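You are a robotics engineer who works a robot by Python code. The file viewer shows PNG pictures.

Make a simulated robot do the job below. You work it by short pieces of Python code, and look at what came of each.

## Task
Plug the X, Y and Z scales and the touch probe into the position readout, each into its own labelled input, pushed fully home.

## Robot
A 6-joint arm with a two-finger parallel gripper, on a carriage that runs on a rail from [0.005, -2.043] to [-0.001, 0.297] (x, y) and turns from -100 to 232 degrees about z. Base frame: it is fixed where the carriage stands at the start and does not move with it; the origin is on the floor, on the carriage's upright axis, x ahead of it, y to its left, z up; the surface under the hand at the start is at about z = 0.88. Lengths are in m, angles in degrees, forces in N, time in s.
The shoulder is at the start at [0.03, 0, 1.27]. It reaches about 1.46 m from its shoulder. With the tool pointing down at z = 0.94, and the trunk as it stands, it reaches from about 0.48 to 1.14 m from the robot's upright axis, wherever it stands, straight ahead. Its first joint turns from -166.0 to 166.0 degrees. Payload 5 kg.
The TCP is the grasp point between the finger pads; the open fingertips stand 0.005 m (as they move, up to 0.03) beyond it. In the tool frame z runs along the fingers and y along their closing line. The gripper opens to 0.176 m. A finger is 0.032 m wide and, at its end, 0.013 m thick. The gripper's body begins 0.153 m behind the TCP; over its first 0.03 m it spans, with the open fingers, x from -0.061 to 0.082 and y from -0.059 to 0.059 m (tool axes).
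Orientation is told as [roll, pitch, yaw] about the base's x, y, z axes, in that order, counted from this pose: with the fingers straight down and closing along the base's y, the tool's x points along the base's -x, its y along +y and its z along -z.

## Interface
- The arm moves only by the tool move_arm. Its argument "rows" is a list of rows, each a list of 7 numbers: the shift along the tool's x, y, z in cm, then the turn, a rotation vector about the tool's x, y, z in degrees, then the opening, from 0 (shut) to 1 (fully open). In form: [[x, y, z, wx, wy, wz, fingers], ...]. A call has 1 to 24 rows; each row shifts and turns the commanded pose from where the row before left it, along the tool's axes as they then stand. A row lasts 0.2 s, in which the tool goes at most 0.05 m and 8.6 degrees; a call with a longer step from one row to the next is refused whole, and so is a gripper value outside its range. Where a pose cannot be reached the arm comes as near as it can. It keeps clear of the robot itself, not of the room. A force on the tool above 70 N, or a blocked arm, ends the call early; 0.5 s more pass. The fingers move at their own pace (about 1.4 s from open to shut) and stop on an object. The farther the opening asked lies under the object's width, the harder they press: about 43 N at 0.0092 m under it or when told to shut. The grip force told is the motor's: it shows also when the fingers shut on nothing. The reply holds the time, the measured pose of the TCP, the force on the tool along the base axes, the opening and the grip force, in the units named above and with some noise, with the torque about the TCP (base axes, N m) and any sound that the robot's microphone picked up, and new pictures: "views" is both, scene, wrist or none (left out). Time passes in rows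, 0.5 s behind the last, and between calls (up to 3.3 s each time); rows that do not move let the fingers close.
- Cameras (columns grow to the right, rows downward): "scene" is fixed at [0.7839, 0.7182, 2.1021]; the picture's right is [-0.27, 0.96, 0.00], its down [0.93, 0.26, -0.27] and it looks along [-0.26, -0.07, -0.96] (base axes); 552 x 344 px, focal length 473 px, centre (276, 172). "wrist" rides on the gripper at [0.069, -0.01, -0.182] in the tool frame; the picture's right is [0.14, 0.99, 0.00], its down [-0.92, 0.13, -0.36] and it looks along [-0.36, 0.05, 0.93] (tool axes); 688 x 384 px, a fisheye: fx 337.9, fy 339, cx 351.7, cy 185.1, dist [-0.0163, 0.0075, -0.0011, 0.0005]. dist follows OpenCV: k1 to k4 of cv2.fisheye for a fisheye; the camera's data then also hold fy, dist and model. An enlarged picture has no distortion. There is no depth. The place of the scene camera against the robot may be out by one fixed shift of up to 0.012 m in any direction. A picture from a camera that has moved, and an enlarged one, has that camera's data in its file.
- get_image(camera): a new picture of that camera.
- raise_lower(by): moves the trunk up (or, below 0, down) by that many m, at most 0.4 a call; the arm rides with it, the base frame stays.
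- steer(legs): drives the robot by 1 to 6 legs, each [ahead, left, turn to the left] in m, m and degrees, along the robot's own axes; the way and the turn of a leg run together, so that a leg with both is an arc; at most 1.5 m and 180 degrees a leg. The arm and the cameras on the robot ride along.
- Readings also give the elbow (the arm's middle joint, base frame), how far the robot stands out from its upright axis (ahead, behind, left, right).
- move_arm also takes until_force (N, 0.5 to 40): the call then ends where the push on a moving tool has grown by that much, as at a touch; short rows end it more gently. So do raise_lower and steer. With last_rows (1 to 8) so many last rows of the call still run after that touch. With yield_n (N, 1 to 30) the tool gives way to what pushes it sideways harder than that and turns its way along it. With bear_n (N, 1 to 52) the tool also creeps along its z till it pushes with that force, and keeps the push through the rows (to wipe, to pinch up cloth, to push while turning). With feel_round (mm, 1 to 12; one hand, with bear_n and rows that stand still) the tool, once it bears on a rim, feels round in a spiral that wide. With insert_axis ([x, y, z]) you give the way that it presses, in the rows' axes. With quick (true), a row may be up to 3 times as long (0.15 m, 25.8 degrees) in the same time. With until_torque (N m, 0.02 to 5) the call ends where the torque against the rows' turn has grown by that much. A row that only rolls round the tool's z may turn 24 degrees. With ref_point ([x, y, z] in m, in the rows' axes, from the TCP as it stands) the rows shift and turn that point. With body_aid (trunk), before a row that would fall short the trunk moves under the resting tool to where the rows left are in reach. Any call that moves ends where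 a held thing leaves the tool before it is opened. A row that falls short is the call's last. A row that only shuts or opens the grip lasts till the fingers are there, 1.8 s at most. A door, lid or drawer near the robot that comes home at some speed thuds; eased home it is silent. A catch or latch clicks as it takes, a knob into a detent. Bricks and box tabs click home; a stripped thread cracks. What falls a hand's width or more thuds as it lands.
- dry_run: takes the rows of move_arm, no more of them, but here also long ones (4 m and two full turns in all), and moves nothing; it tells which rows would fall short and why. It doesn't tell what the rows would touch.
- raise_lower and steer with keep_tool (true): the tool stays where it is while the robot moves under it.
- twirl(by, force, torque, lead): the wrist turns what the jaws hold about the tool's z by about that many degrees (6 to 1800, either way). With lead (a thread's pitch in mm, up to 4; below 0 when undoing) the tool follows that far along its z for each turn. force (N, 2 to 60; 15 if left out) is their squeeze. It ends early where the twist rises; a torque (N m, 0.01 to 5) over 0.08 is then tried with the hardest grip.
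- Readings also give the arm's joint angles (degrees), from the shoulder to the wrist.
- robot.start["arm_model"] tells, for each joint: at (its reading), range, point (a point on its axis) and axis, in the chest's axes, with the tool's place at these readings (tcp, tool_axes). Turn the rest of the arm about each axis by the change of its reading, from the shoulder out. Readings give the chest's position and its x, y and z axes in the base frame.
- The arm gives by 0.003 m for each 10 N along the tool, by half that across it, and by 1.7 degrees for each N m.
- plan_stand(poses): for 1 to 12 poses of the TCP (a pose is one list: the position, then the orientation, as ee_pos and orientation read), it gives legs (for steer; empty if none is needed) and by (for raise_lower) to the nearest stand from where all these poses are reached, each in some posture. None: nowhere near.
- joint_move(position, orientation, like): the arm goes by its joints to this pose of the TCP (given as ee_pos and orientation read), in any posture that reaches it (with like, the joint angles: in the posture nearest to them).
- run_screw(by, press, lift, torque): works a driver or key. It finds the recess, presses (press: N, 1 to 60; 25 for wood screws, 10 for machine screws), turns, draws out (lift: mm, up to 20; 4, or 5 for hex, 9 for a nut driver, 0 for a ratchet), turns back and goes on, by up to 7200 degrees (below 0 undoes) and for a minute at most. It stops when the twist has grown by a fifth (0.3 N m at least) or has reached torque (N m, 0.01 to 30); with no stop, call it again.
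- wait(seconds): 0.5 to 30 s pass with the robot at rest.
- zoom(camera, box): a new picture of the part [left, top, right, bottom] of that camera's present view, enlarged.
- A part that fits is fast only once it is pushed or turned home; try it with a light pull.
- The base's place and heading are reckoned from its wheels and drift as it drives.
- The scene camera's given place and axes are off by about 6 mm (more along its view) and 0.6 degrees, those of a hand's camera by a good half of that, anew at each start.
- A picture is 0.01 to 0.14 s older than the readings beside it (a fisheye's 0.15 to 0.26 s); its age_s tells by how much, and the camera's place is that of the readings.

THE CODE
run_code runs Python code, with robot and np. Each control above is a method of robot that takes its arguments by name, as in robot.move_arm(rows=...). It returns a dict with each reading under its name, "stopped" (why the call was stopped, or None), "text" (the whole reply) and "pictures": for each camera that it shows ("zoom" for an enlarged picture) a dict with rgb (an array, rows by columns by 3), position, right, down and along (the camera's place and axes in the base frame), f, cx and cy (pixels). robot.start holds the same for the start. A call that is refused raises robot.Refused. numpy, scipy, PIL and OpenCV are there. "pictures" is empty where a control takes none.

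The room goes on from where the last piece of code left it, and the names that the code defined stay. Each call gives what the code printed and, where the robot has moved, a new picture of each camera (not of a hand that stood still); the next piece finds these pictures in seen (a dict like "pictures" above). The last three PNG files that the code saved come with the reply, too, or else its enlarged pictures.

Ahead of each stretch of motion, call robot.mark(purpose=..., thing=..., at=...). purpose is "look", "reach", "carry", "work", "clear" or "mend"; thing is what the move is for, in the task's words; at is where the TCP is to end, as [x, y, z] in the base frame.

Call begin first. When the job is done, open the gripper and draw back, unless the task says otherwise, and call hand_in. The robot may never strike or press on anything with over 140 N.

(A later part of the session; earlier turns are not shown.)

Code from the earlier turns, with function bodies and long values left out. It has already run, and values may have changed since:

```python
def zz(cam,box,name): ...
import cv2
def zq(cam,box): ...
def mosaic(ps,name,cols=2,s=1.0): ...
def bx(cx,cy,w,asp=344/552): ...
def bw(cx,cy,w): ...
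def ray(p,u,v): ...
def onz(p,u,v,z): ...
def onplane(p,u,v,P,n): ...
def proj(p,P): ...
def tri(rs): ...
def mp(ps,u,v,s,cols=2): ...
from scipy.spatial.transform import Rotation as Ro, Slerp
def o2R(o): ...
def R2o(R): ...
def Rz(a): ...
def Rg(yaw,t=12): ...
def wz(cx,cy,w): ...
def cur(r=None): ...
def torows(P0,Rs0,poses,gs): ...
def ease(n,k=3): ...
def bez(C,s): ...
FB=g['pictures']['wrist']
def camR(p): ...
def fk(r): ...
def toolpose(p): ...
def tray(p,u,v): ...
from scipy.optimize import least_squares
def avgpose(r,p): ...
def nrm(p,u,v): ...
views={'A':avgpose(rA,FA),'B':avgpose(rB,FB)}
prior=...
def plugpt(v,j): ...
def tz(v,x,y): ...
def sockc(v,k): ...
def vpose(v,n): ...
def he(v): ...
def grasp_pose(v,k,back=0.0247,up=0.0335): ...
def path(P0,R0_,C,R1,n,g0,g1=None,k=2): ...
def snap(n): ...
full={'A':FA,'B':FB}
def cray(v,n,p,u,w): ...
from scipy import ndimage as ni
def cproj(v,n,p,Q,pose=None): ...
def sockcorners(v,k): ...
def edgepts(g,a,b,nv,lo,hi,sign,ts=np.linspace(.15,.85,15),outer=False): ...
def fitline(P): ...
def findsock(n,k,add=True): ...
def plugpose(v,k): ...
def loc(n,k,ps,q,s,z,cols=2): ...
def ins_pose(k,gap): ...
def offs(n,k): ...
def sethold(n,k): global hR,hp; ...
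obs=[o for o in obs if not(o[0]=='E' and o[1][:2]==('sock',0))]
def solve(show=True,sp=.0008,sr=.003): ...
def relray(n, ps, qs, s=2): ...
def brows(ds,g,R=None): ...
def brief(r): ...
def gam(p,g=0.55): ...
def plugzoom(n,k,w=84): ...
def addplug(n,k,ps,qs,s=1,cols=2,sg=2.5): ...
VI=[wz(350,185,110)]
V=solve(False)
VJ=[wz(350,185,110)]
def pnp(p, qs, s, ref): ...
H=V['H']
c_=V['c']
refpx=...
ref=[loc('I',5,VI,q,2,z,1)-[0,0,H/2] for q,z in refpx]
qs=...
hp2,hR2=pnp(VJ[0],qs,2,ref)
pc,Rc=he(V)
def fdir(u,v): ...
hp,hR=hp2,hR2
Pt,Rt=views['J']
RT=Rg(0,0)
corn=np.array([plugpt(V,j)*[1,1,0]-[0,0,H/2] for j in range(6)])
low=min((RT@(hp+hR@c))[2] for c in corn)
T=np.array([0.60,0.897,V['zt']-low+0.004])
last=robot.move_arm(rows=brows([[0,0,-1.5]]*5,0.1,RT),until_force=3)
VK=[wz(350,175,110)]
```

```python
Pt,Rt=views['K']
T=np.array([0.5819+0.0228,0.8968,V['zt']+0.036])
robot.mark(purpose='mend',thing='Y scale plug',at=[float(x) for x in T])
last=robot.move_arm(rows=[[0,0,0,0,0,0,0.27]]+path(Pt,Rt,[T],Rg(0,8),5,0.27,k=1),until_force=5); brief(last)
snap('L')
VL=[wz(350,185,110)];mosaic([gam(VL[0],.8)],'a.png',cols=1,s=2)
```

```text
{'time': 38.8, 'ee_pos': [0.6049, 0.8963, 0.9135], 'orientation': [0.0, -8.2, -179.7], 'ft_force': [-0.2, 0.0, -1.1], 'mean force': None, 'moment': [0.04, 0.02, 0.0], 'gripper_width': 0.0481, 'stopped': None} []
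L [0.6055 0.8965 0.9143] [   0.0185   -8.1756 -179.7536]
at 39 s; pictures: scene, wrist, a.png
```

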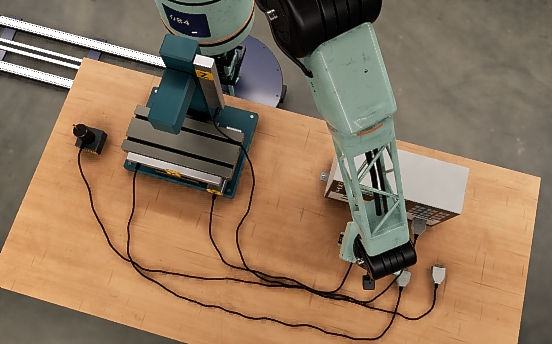

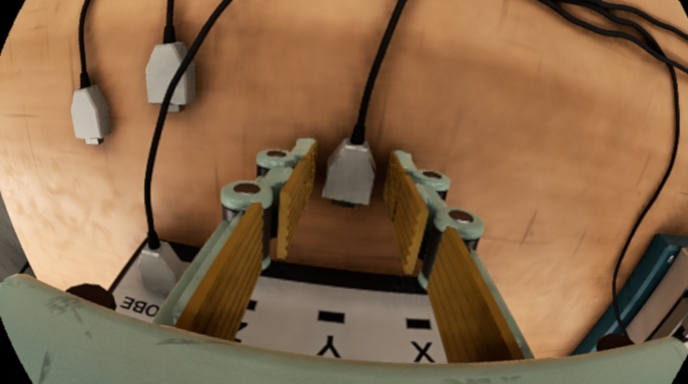

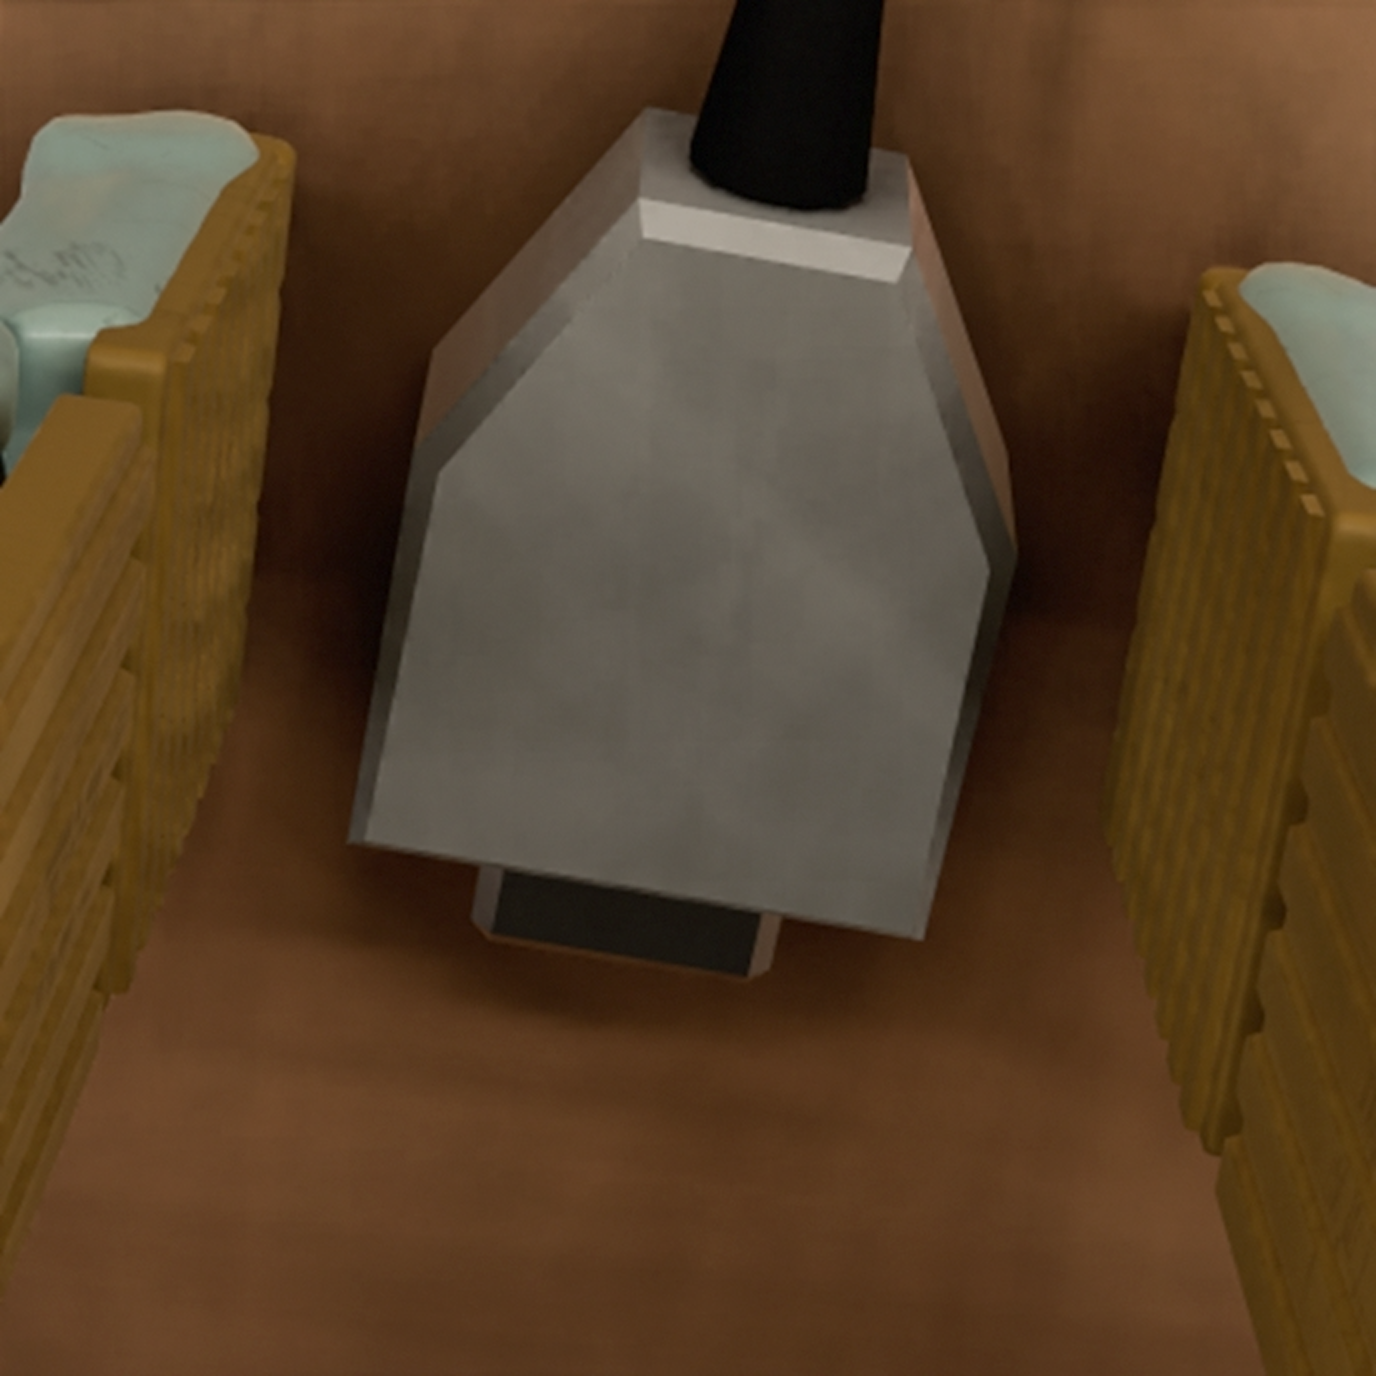

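```python
prior.update(x6=(0.582,.01),y6=(0.897,.01),a6=(0,.1))
addplug('L',6,VL,{0:(923,941),1:(347,844),2:(418,443),3:(639,198),4:(912,246),5:(1017,550),8:(434,351),9:(647,108),10:(906,155),11:(1005,453)},2,1,2)
def findsock(n,k,add=True):
    c=cproj(V,n,full[n],sockc(V,k))[0];p=wz(c[0],c[1],64)
    q=cproj(V,n,p,sockcorners(V,k));g=p['rgb'].astype(float).mean(2)
    lab,N=ni.label(g<25);m=q.mean(0)
    cs=[np.array(ni.center_of_mass(lab==l))[::-1] for l in range(1,N+1) if (lab==l).sum()>2000]
    q+=min(cs,key=lambda c:np.linalg.norm(c-m))-m;m=q.mean(0)
    L=[]
    for i in range(4):
        a,b=q[i],q[(i+1)%4];e=(b-a)/np.linalg.norm(b-a);nv=np.array([-e[1],e[0]]);nv*=np.sign(nv@(a-m))
        L.append(fitline(edgepts(g,a,b,nv,-10,6,1,outer=True)))
    im=p['rgb'].copy()
    for j in range(4):
        x=np.cross(L[j-1],L[j]);x=x[:2]/x[2];cv2.circle(im,(int(x[0]*16),int(x[1]*16)),40,(0,255,0),1,cv2.LINE_AA,4)
        if add: obs.append((n,('sock',k,j),nrm(p,*(x+.5)),1.5))
    return im
ims=[findsock('L',k) for k in(0,1)]
VL2=[wz(172,76,100),wz(90,112,70)]
mosaic(VL2+ims,'a.png')
V=solve();sethold('L',6);print(hp,Rg(0,8)@hp,Ro.from_matrix(Rg(0,8)@hR).as_rotvec(degrees=True))
```

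```text
rms 0.49 max 2.42
hx -0.6±1.0; hy 1.3±0.5; hz -1.4±2.3; ra 5.3±1.7; rb 8.7±2.3; rc 1.8±2.9; zt 878.7±2.2; sx -1.4±1.9; sy -0.1±1.3; W 32.0±0.1; W2 14.0±0.1; L1 23.9±0.1; L 39.9±0.1; H 15.4±0.6; c 1.2±0.3; fx 507.3±0.7; fy 929.2±0.5; fa 0.6±3.2; sp 64.0±0.2; sh 53.8±0.5; sw 19.8±0.1; st 10.8±0.1; gw 28.1±0.4; gx 15.7±0.3; gz 29.7±3.1; x0 669.0±0.8; y0 808.9±0.5; a0 -129.9±3.7; x1 614.5±0.7; y1 892.1±0.4; a1 68.6±4.4; x2 635.5±0.8; y2 1024.5±0.6; a2 43.4±3.9; x3 604.2±0.9; y3 1106.6±0.7; a3 71.8±4.1; x4 614.7±0.7; y4 891.3±0.4; a4 65.0±4.6; x5 669.3±0.8; y5 809.3±0.8; a5 -128.9±5.3; x6 580.4±0.7; y6 897.7±0.4; a6 -47.5±4.9; A_0 -0.0±0.8; A_1 -0.8±0.8; A_2 0.5±0.8; A_3 -4.2±2.6; A_4 -2.0±2.6; A_5 -1.9±1.8; B_0 0.1±0.5; B_1 0.6±0.4; B_2 0.2±0.4; B_3 0.9±1.7; B_4 1.8±1.9; B_5 0.0±1.5; C_0 -0.2±0.4; C_1 0.1±0.4; C_2 -0.2±0.4; C_3 -0.7±1.5; C_4 -0.4±1.6; C_5 -1.1±1.4; D_0 0.3±0.4; D_1 -0.1±0.4; D_2 -0.1±0.4; D_3 -0.4±1.5; D_4 -0.8±1.6; D_5 0.2±1.5; E_0 1.1±0.6; E_1 -0.5±0.5; E_2 -0.0±0.4; E_3 2.5±1.7; E_4 -1.5±1.8; E_5 6.6±1.5; F_0 0.0±0.8; F_1 0.0±0.8; F_2 -0.0±0.8; F_3 0.0±3.0; F_4 0.0±3.0; F_5 0.0±3.0; G_0 -0.0±0.8; G_1 -0.0±0.8; G_2 -0.0±0.8; G_3 0.0±3.0; G_4 0.0±3.0; G_5 -0.0±3.0; H_0 -0.6±0.5; H_1 0.6±0.5; H_2 -0.0±0.6; H_3 -0.4±2.8; H_4 -0.1±2.9; H_5 -0.1±2.6; I_0 -0.1±0.7; I_1 -0.1±0.7; I_2 -0.6±0.6; I_3 -0.2±2.9; I_4 0.1±2.9; I_5 0.0±3.0; J_0 0.0±0.8; J_1 -0.0±0.8; J_2 0.0±0.8; J_3 0.0±3.0; J_4 -0.0±3.0; J_5 0.0±3.0; K_0 -0.0±0.8; K_1 0.0±0.8; K_2 -0.0±0.8; K_3 0.0±3.0; K_4 -0.0±3.0; K_5 0.0±3.0; L_0 -0.4±0.5; L_1 0.2±0.4; L_2 0.3±0.5; L_3 -2.0±2.2; L_4 -4.5±3.4; L_5 -2.6±2.6
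[-0.0206 -0.0011  0.0312] [-0.0248  0.0011 -0.028 ] [ 0.1334  0.0874 -2.8236]
at 39 s; pictures: a.png
```

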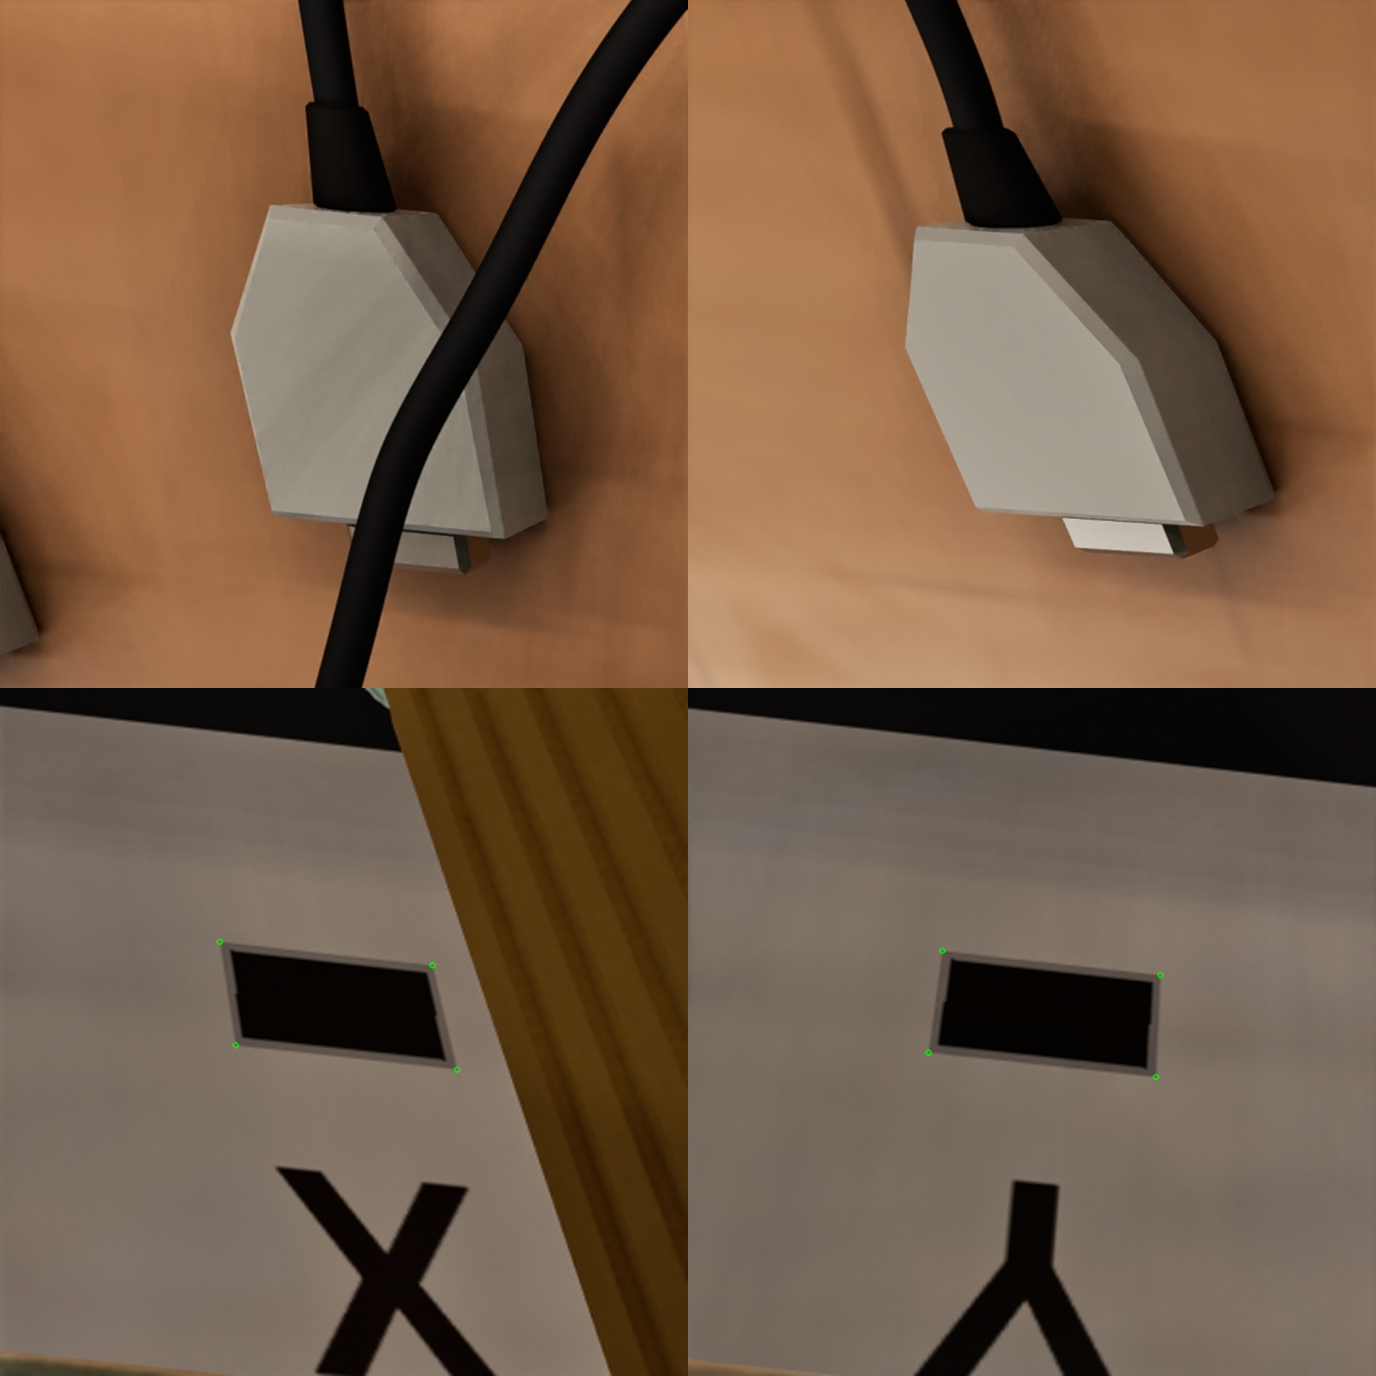

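```python
R8=Rg(0,8)
robot.mark(purpose='mend',thing='Y scale plug',at=[0.6035,0.8967,0.9118])
last=robot.move_arm(rows=brows([[-0.9,0.1,-1.3]]*2,0.27,R8)+[[0,0,0,0,0,0,0.1]]); brief(last)
snap('M')
VM=[wz(350,185,110)];mosaic([gam(VM[0],.8)],'a.png',cols=1,s=2)
```

```text
{'time': 40.1, 'ee_pos': [0.6057, 0.8952, 0.9125], 'orientation': [-0.1, -8.2, -179.7], 'ft_force': [-0.1, 0.6, 0.3], 'mean force': None, 'moment': [-0.01, 0.01, 0.02], 'gripper_width': 0.0323, 'stopped': None} []
M [0.6044 0.896  0.912 ] [  -0.0412   -8.1399 -179.7319]
at 40 s; pictures: scene, wrist, a.png
```

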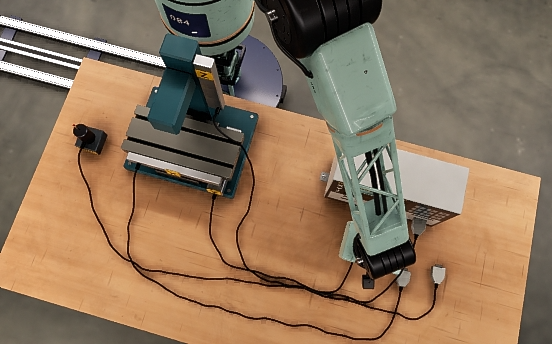

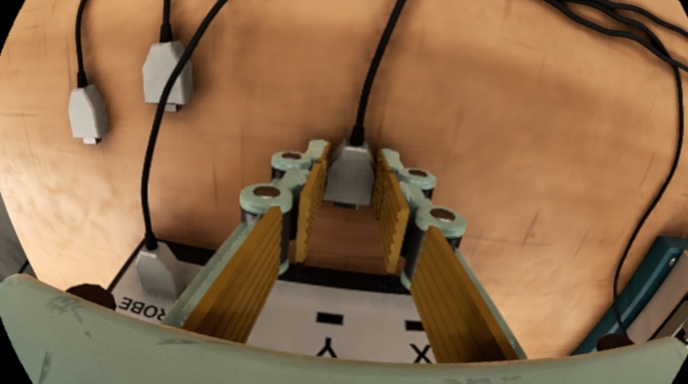

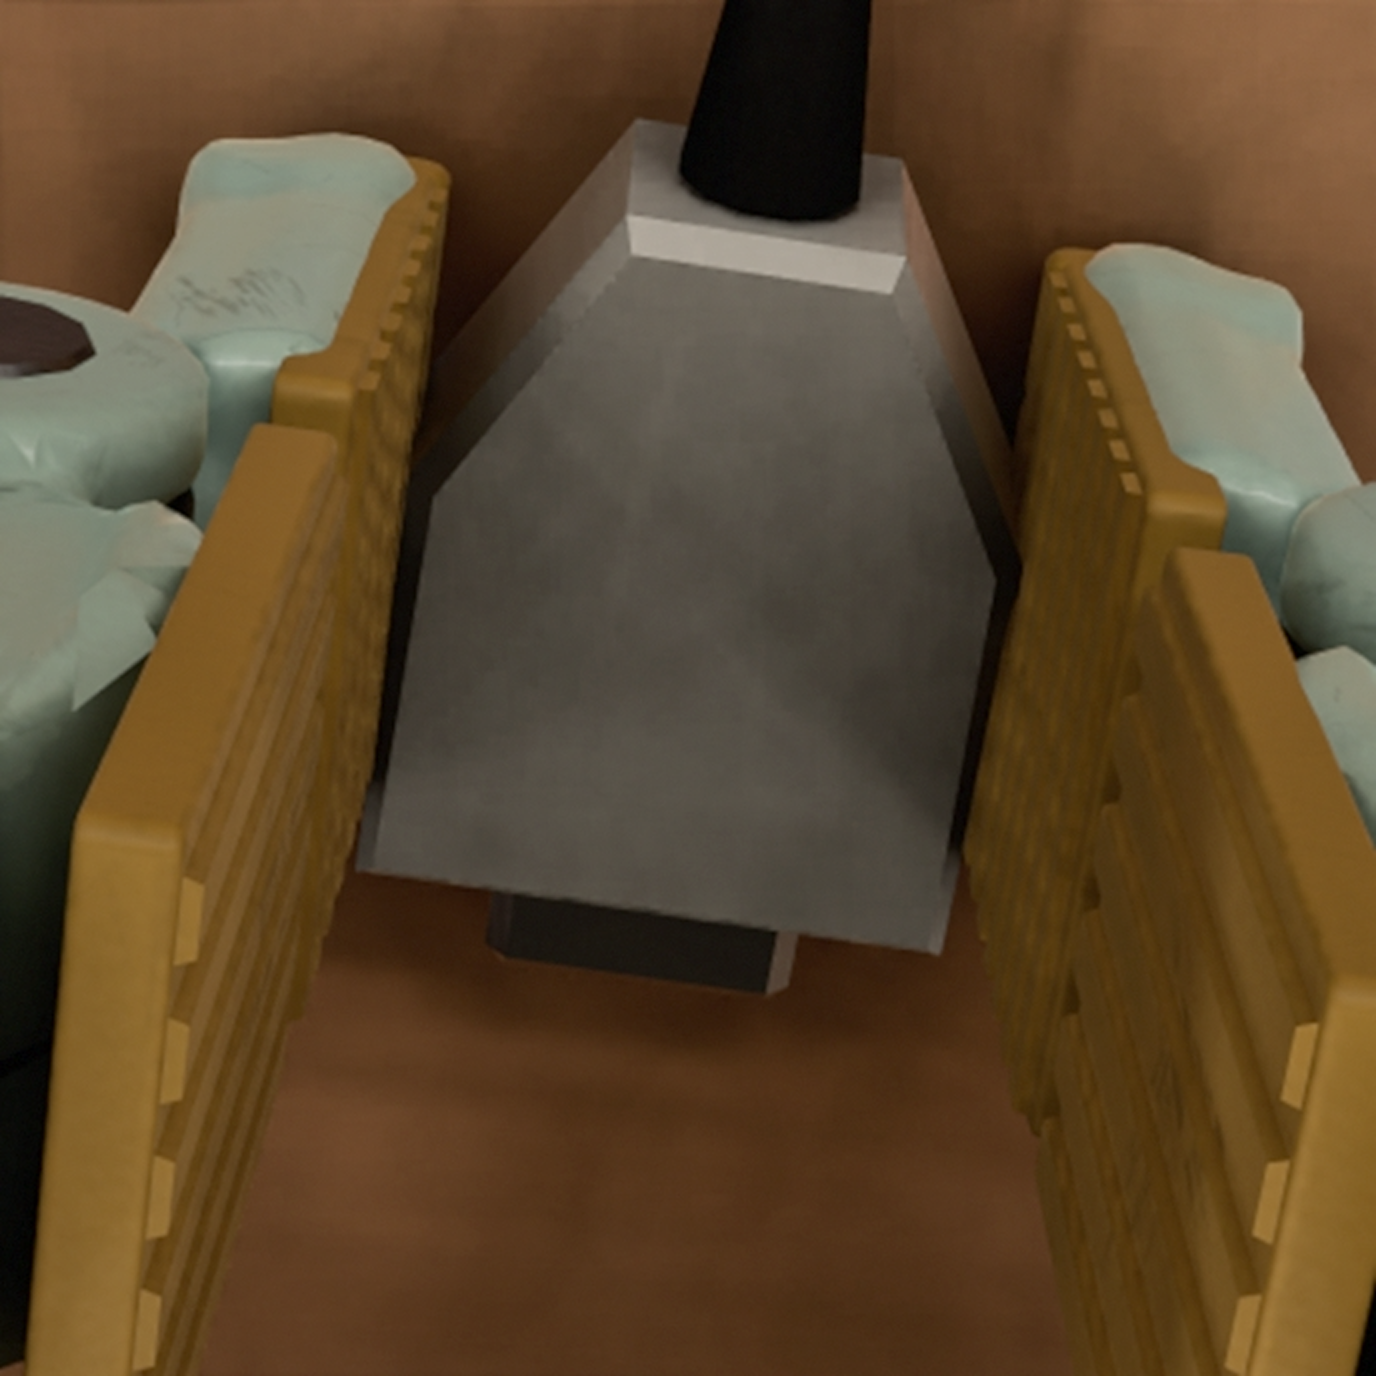

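```python
prior.update(x7=(V['x6'],.001),y7=(V['y6'],.003),a7=(0,.03))
addplug('M',7,VM,{0:(941,954),1:(356,871),3:(627,214),4:(907,256),9:(636,118),10:(903,159)},2,1,2)
for n in('F','G','J','K'): views.pop(n,None)
V=solve(False);sethold('M',7);print(hp,Ro.from_matrix(R8@hR).as_rotvec(degrees=True))
Pt,Rt=vpose(V,'M')
T,RT=ins_pose(1,0.0135);T=T+[0,0,0.0013];print(T)
robot.mark(purpose='carry',thing='Y scale plug',at=[float(x) for x in T])
last=robot.move_arm(rows=path(Pt,Rt,[Pt+[-0.005,0,0.025],T+[0.025,0,0],T],RT,12,0.1,k=1),until_force=6); brief(last)
snap('N')
VN=[wz(350,185,110)];mosaic([gam(VN[0],.7)],'a.png',cols=1,s=2)
```

```text
rms 0.49 max 2.43
[-0.0205 -0.0003  0.0283] [-0.027  -0.1337 -1.0244]
[0.5452 0.8973 0.9592]
{'time': 43.9, 'ee_pos': [0.5447, 0.898, 0.957], 'orientation': [0.2, -8.4, -179.3], 'ft_force': [0.6, 0.3, -0.7], 'mean force': None, 'moment': [0.03, -0.01, -0.02], 'gripper_width': 0.0323, 'stopped': None} []
N [0.5435 0.8992 0.9578] [   0.0924   -8.4386 -179.25  ]
at 44 s; pictures: scene, wrist, a.png
```

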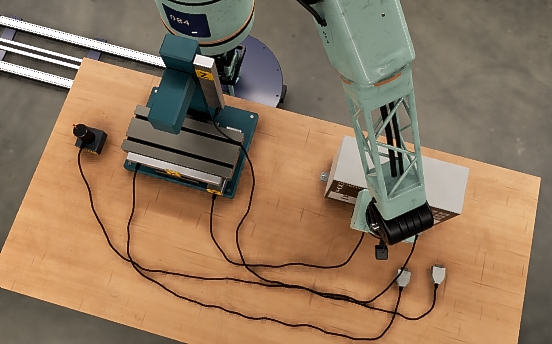

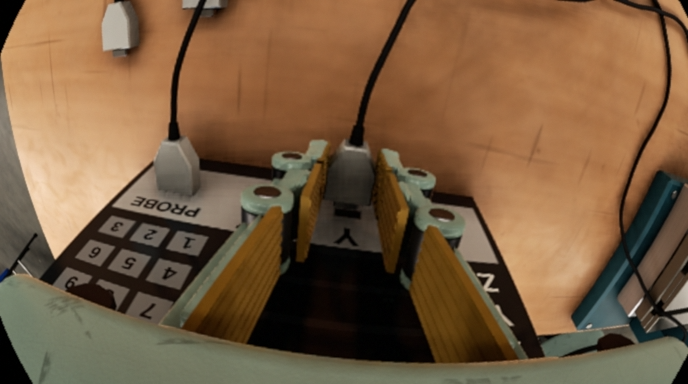

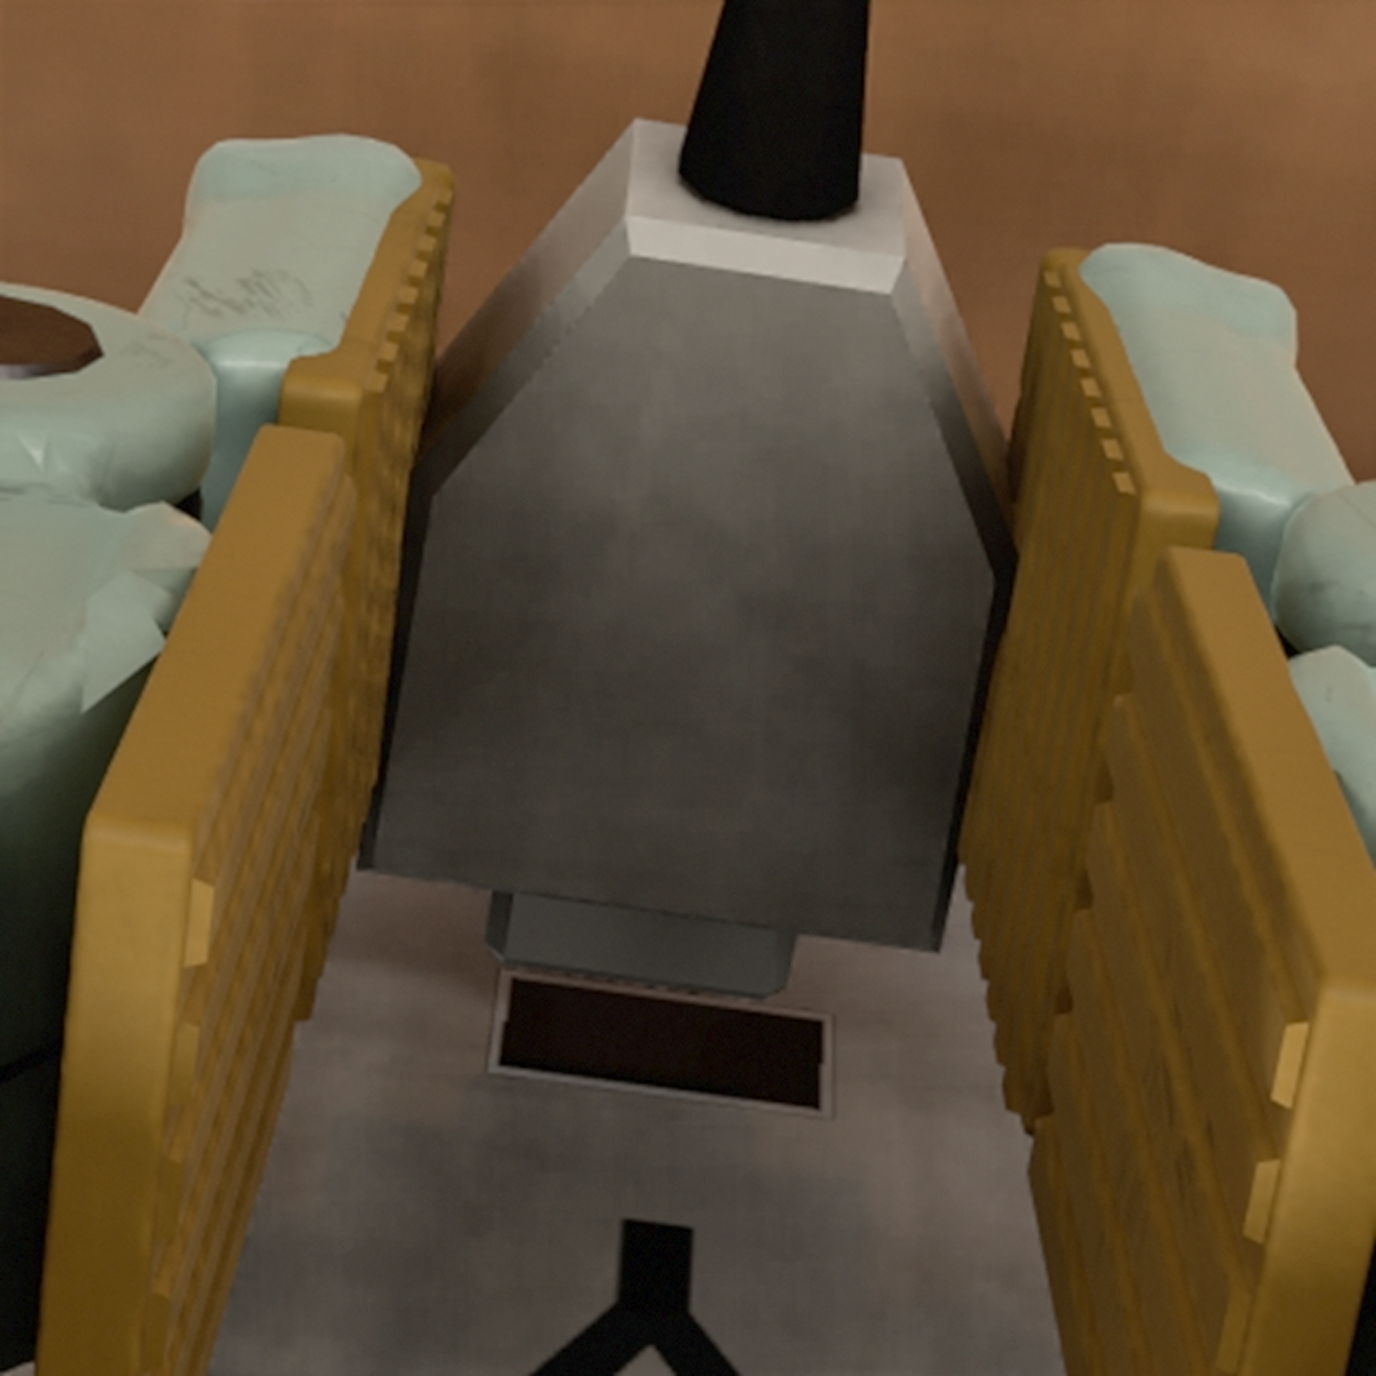

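```python
for j,q in enumerate([(500,966),(833,1013),(832,1119),(485,1073)]): obs.append(('N',('sock',1,j),nrm(*mp(VN,*q,2,1)),1.2))
V=solve(False);sethold('D',4);offs('E',3);sethold('M',7);offs('N',1)
gaps=[.011,.0115,.012,.0125,.013,.0135]
relray('N',VN,[(832,1119),(485,1073)])
```

```text
rms 0.49 max 2.42
hood front rel. socket (mm) [18.8478  0.6616  1.5388] rot [0.3334 0.159  0.3034]
hood front rel. socket (mm) [12.794   2.2908  0.3393] rot [-0.0956  0.3138 -0.3002]
gap 11.0  plug y off 2.16  z off -2.29  width 19.34 dz -0.2910838450751463
gap 11.5  plug y off 2.21  z off -1.55  width 19.42 dz -0.29220907947136165
gap 12.0  plug y off 2.25  z off -0.82  width 19.49 dz -0.29333431386763253
gap 12.5  plug y off 2.30  z off -0.09  width 19.57 dz -0.2944595482638479
gap 13.0  plug y off 2.35  z off 0.65  width 19.64 dz -0.29558478266006327
gap 13.5  plug y off 2.40  z off 1.38  width 19.72 dz -0.29671001705633415
at 44 s; pictures: none, as the robot has not moved
```

```python
robot.mark(purpose='work',thing='Y scale plug',at=[0.532,0.897,0.959])
last=robot.move_arm(rows=brows([[-1,-1.1,0.65]]*2+[[-1.3,0,0]]*12+[[0,0,0]]*2,0.1,R8),until_force=18); brief(last)
VO=[wz(350,185,110)];mosaic([gam(VO[0],.6)],'a.png',cols=1,s=1.4)
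```

```text
{'time': 47.3, 'ee_pos': [0.5327, 0.8951, 0.9596], 'orientation': [-0.1, -7.5, -179.4], 'ft_force': [10.5, 2.7, -2.3], 'mean force': [12.31, 2.66, -3.49], 'moment': [0.01, -0.27, -0.03], 'gripper_width': 0.032, 'stopped': None} ['heard: snap']
at 47 s; pictures: scene, wrist, a.png
```

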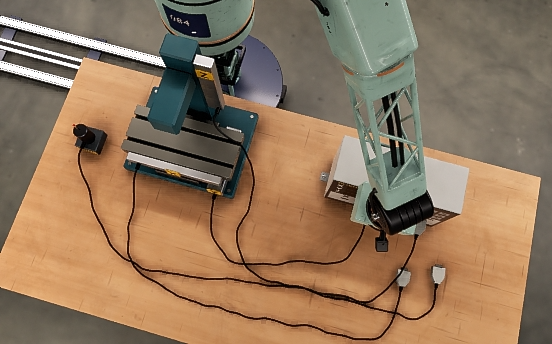

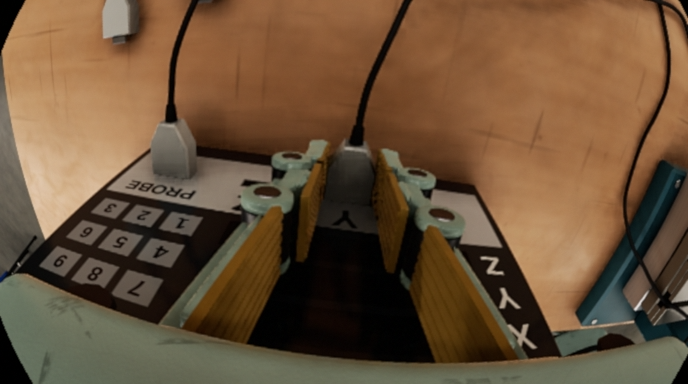

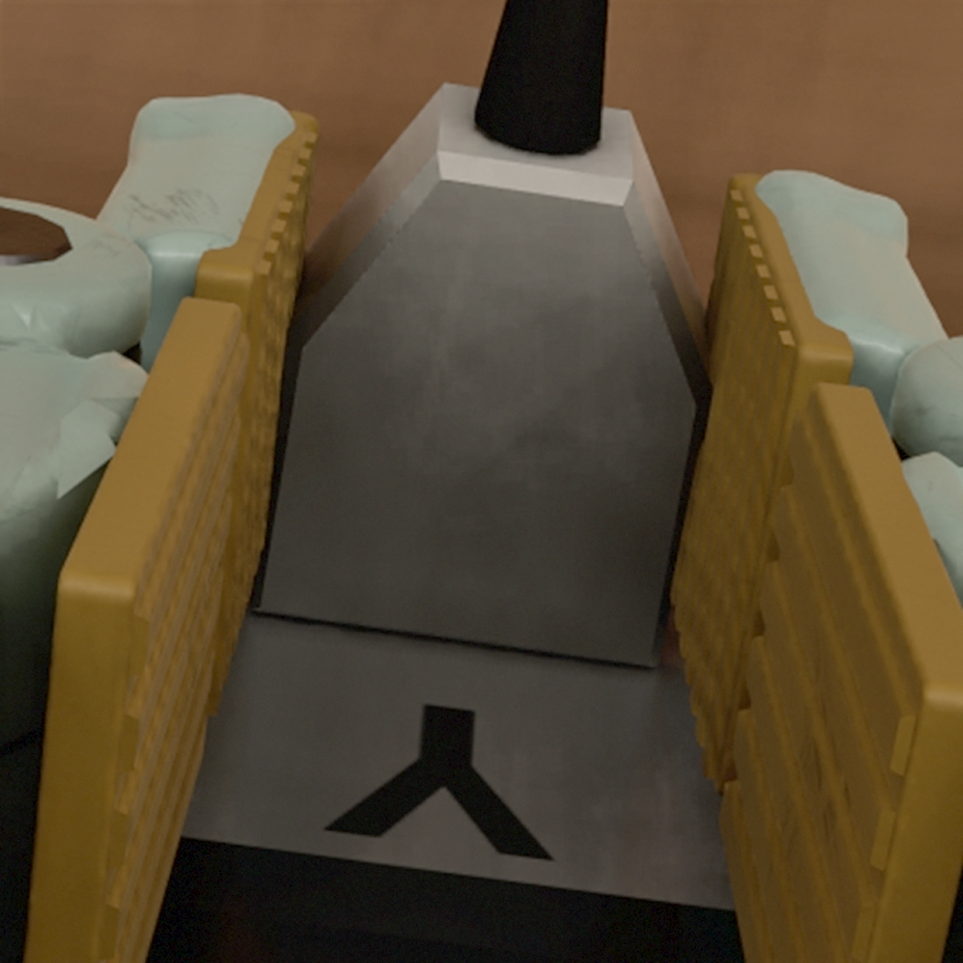

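```python
last=robot.move_arm(rows=brows([[1.45,0.12,-0.1]]*5+[[0,0,0]]*2,0.1,R8)); brief(last)
VP=wz(350,185,110)
SZ=zq('scene',bx(395,280,100))
mosaic([gam(VO[0],.6),gam(VP,.6)],'a.png')
mosaic([SZ],'b.png',cols=1,s=2.4)
```

```text
{'time': 48.8, 'ee_pos': [0.533, 0.8953, 0.9592], 'orientation': [0.3, -8.3, -179.2], 'ft_force': [-4.7, -0.9, -3.2], 'mean force': [-4.2, -0.82, -2.76], 'moment': [-0.02, 0.06, 0.02], 'gripper_width': 0.032, 'stopped': None} []
at 49 s; pictures: scene, wrist, a.png, b.png
```

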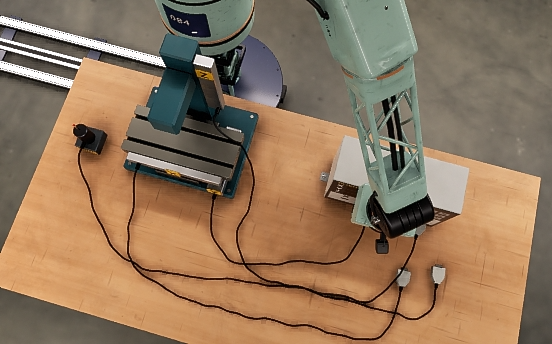

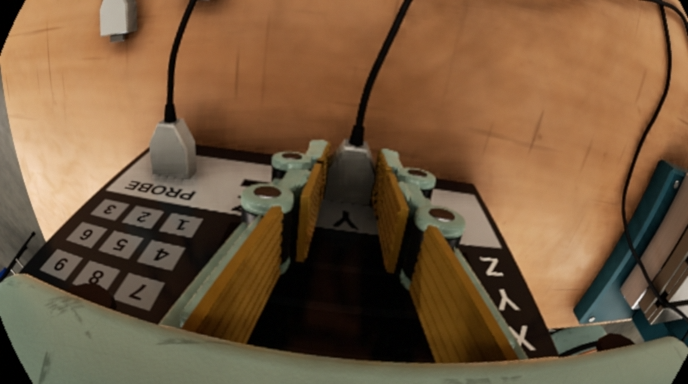

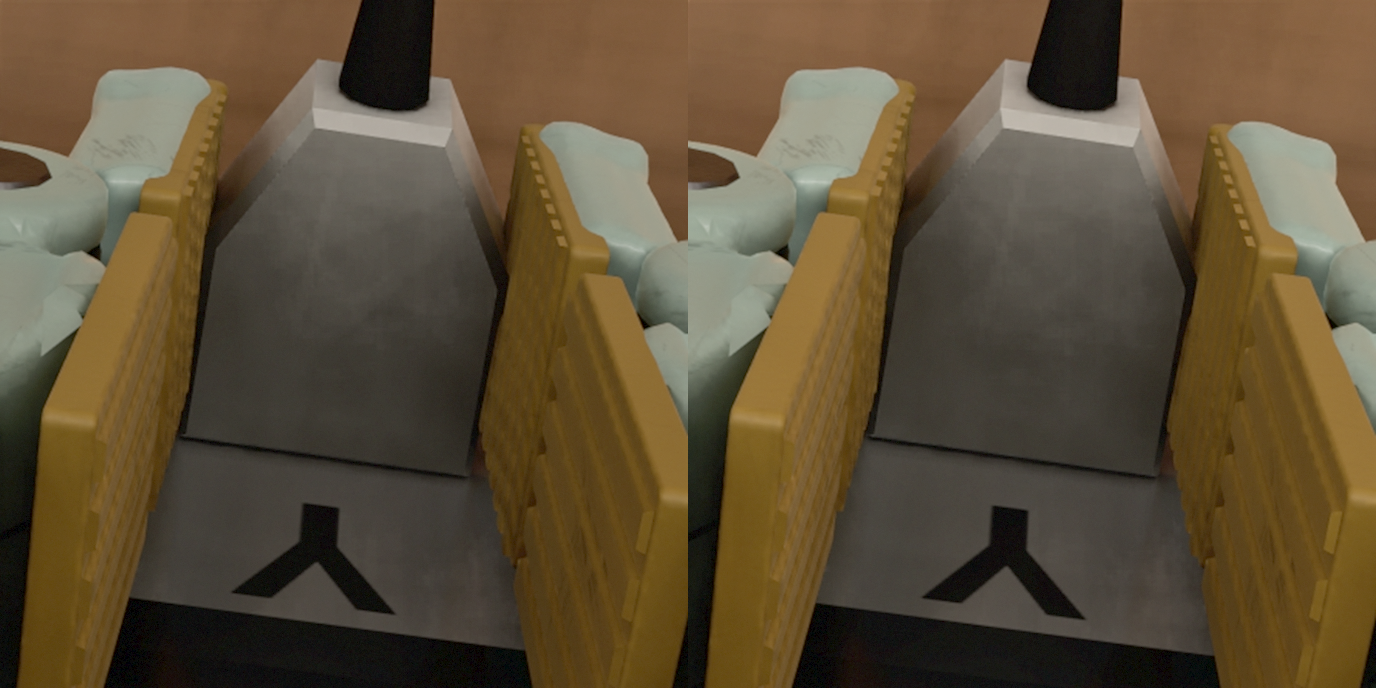

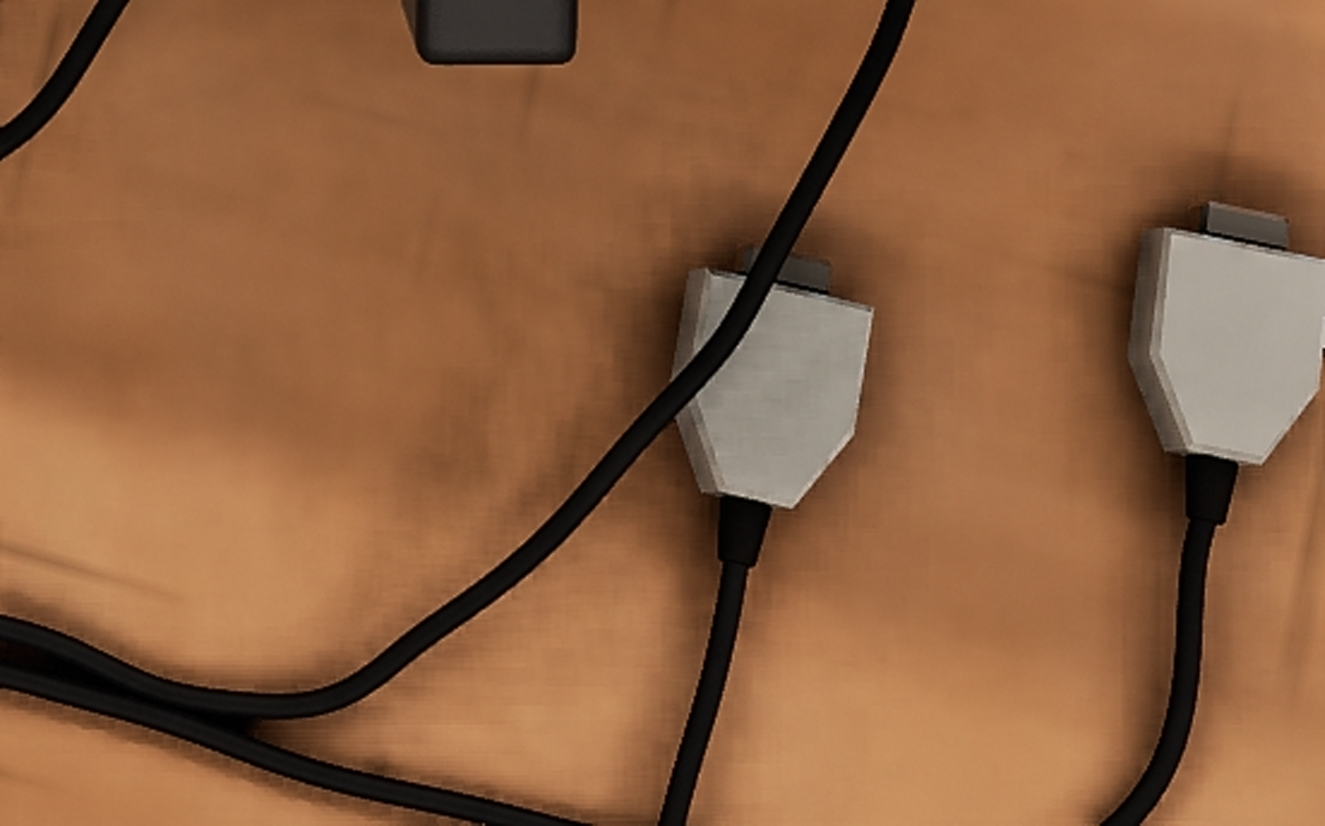

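```python
robot.mark(purpose='clear',thing='Y scale plug',at=[0.54,0.896,0.994])
last=robot.move_arm(rows=brows([[-1.7,0,-0.6]],0.1,R8)+[[0,0,0,0,0,0,0.27]]+brows([[1.5,0,6],[3,0,12],[4.5,0,16]],0.27,R8)); brief(last)
Pc,Rc_=cur();Pc=(Pc+fk(last)[0])/2
Pp,Rp=plugpose(V,2);a2=np.degrees(V['a2']);RX=Rg(a2,8)
T=Pp+Rp@[0.072,0.001,0.062]
robot.mark(purpose='reach',thing='X scale plug',at=[float(x) for x in T])
last=robot.move_arm(rows=path(Pc,Rc_,[Pc+[0.04,0.01,0.02],T+[-0.005,-0.015,0.055],T],RX,11,0.27,0.15,k=2)); brief(last)
snap('Q');print(T)
VQ=[wz(360,185,170),plugzoom('Q',2)]
mosaic([gam(x,.8) for x in VQ],'a.png')
```

```text
{'time': 50.5, 'ee_pos': [0.544, 0.8967, 0.9939], 'orientation': [0.2, -8.2, -179.2], 'ft_force': [-0.2, 0.3, -0.2], 'mean force': None, 'moment': [-0.04, 0.03, 0.0], 'gripper_width': 0.0477, 'stopped': None} []
{'time': 53.1, 'ee_pos': [0.7049, 1.0282, 0.9391], 'orientation': [0.1, -8.0, -177.4], 'ft_force': [-0.1, -0.1, -0.5], 'mean force': None, 'moment': [0.01, 0.04, -0.01], 'gripper_width': 0.027, 'stopped': None} []
Q [0.7047 1.0274 0.9392] [   0.182    -8.0822 -177.3155]
[0.7073 1.0287 0.9404]
at 53 s; pictures: scene, wrist, a.png
```

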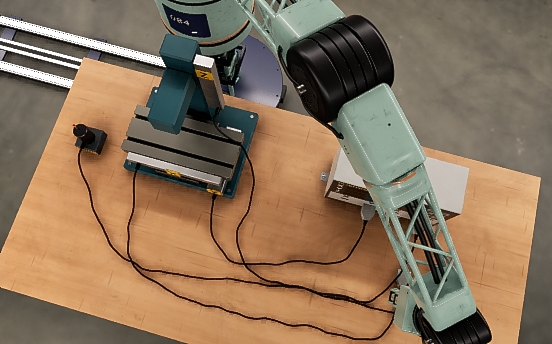

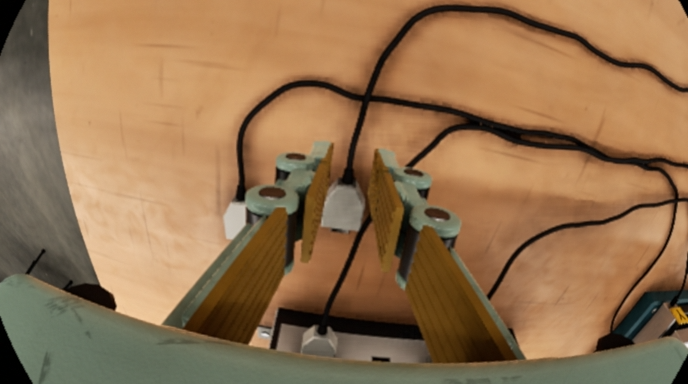

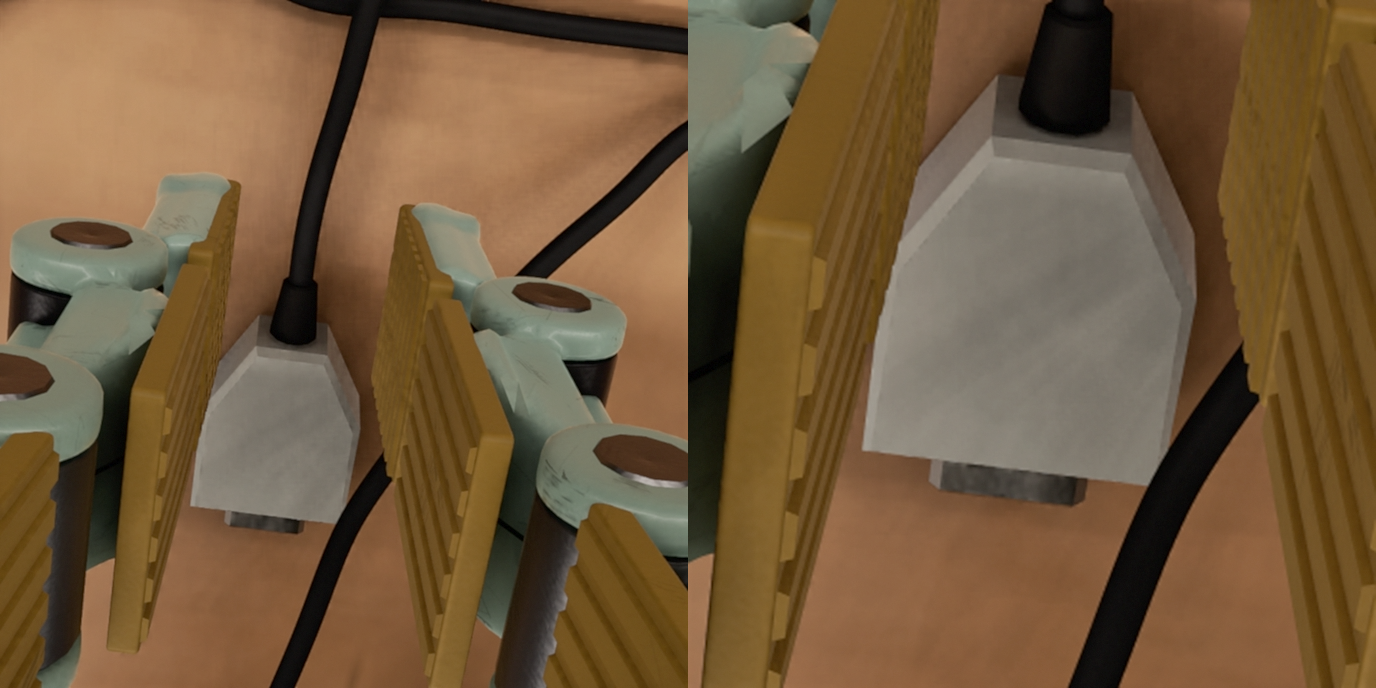

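```python
addplug('Q',2,VQ,{1:(863,450),3:(993,135),4:(1133,153),5:(1196,298),9:(999,75),10:(1133,91),11:(1194,237)})
V=solve(False)
Pp,Rp=plugpose(V,2)
# scene camera tied to the plug's top corners
sc=dict(SZ);e=np.mean([Pp+Rp@plugpt(V,j)-onz(SZ,q[0]/2.4,q[1]/2.4,Pp[2]+.0142) for j,q in [(0,(707,268)),(1,(874,309))]],0);sc['position']=SZ['position']+e;print(e)
spts=[(895,10),(850,110),(805,200),(760,280),(722,345),(680,395),(640,437),(600,480),(560,525),(520,565),(470,603),(420,640),(370,678),(330,700)]
def near(poly,x):
    poly=np.array(poly,float);a,b=poly[:-1],poly[1:];t=np.clip(((x-a)*(b-a)).sum(1)/((b-a)**2).sum(1),0,1);return np.linalg.norm(a+(b-a)*t[:,None]-x,axis=1).min()
polyL=[(338,688),(360,600),(378,530),(400,455),(430,390),(470,330),(510,260),(550,180),(590,105),(630,45),(665,0)]
polyQ=[(287,688),(310,625),(330,570),(350,525),(385,475),(450,380),(535,275),(580,235),(630,195),(688,138)]
for q in spts:
    out=[]
    for n,p,poly in [('L',VL2[0],polyL),('Q',VQ[0],polyQ)]:
        zs=np.arange(0,0.07,.0005);Q=np.array([onz(sc,q[0]/2.4,q[1]/2.4,Pp[2]+z) for z in zs]);uv=cproj(V,n,p,Q);d=[near(poly,x) for x in uv];i=np.argmin(d)
        out.append(((Rp.T@(Q[i]-Pp)*1000).round(0),round(d[i])))
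    print(out)
print(Rp.T@(vpose(V,'Q')[0]-Pp))
```

```text
rms 0.50 max 2.40
[0.0168 0.0177 0.    ]
[(array([-59.,  15.,   0.]), 180), (array([-56.,  11.,  16.]), 101)]
[(array([-36.,   5.,  16.]), 92), (array([-33.,   0.,  35.]), 49)]
[(array([-13.,  -7.,  41.]), 0), (array([-12.,  -8.,  47.]), 0)]
[(array([  3., -11.,  36.]), 0), (array([  3., -12.,  39.]), 0)]
[(array([ 15., -15.,  31.]), 0), (array([ 16., -16.,  34.]), 1)]
[(array([ 26., -20.,  26.]), 0), (array([ 26., -21.,  31.]), 0)]
[(array([ 35., -25.,  21.]), 0), (array([ 35., -26.,  26.]), 0)]
[(array([ 44., -30.,  19.]), 0), (array([ 44., -31.,  22.]), 0)]
[(array([ 53., -35.,  15.]), 0), (array([ 54., -36.,  20.]), 1)]
[(array([ 62., -40.,  11.]), 0), (array([ 62., -41.,  16.]), 1)]
[(array([ 71., -47.,   7.]), 44), (array([ 71., -49.,  14.]), 0)]
[(array([ 79., -54.,   0.]), 142), (array([ 80., -56.,  12.]), 0)]
[(array([ 88., -62.,   0.]), 245), (array([ 89., -64.,   9.]), 0)]
[(array([ 94., -69.,   0.]), 321), (array([ 94., -69.,   3.]), 29)]
[ 0.068  -0.0002  0.0623]
at 53 s; pictures: none, as the robot has not moved
```

```python
Pc,Rc_=vpose(V,'Q');RX=Rg(np.degrees(V['a2']),8)
wp=[(68,57,.15),(68,50,.15),(68,43,.15),(66,38,.19),(62,36,.23),(57,35.5,.26),(52,35.5,.26),(47,35.5,.26),(42,35.3,.26),(37,35,.26),(32,34.5,.26),(27,34,.26),(23.5,33.5,.26)]
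poses=[(Pp+Rp@[x/1000,0,z/1000],RX) for x,z,g in wp]
robot.mark(purpose='reach',thing='X scale plug',at=[float(x) for x in poses[-1][0]])
last=robot.move_arm(rows=torows(Pc,Rc_,poses,[w[2] for w in wp]),until_force=4); brief(last)
snap('R');print(poses[-1][0])
VR=[wz(360,200,200),wz(350,185,110)]
mosaic([gam(x,.8) for x in VR],'a.png')
```

```text
{'time': 56.2, 'ee_pos': [0.6619, 1.0272, 0.9127], 'orientation': [-0.4, -7.9, -177.8], 'ft_force': [-0.6, 0.0, 0.0], 'mean force': None, 'moment': [0.0, -0.01, 0.01], 'gripper_width': 0.046, 'stopped': None} []
R [0.6607 1.027  0.9123] [  -0.3908   -7.8583 -177.6771]
[0.6593 1.0257 0.912 ]
at 56 s; pictures: scene, wrist, a.png
```

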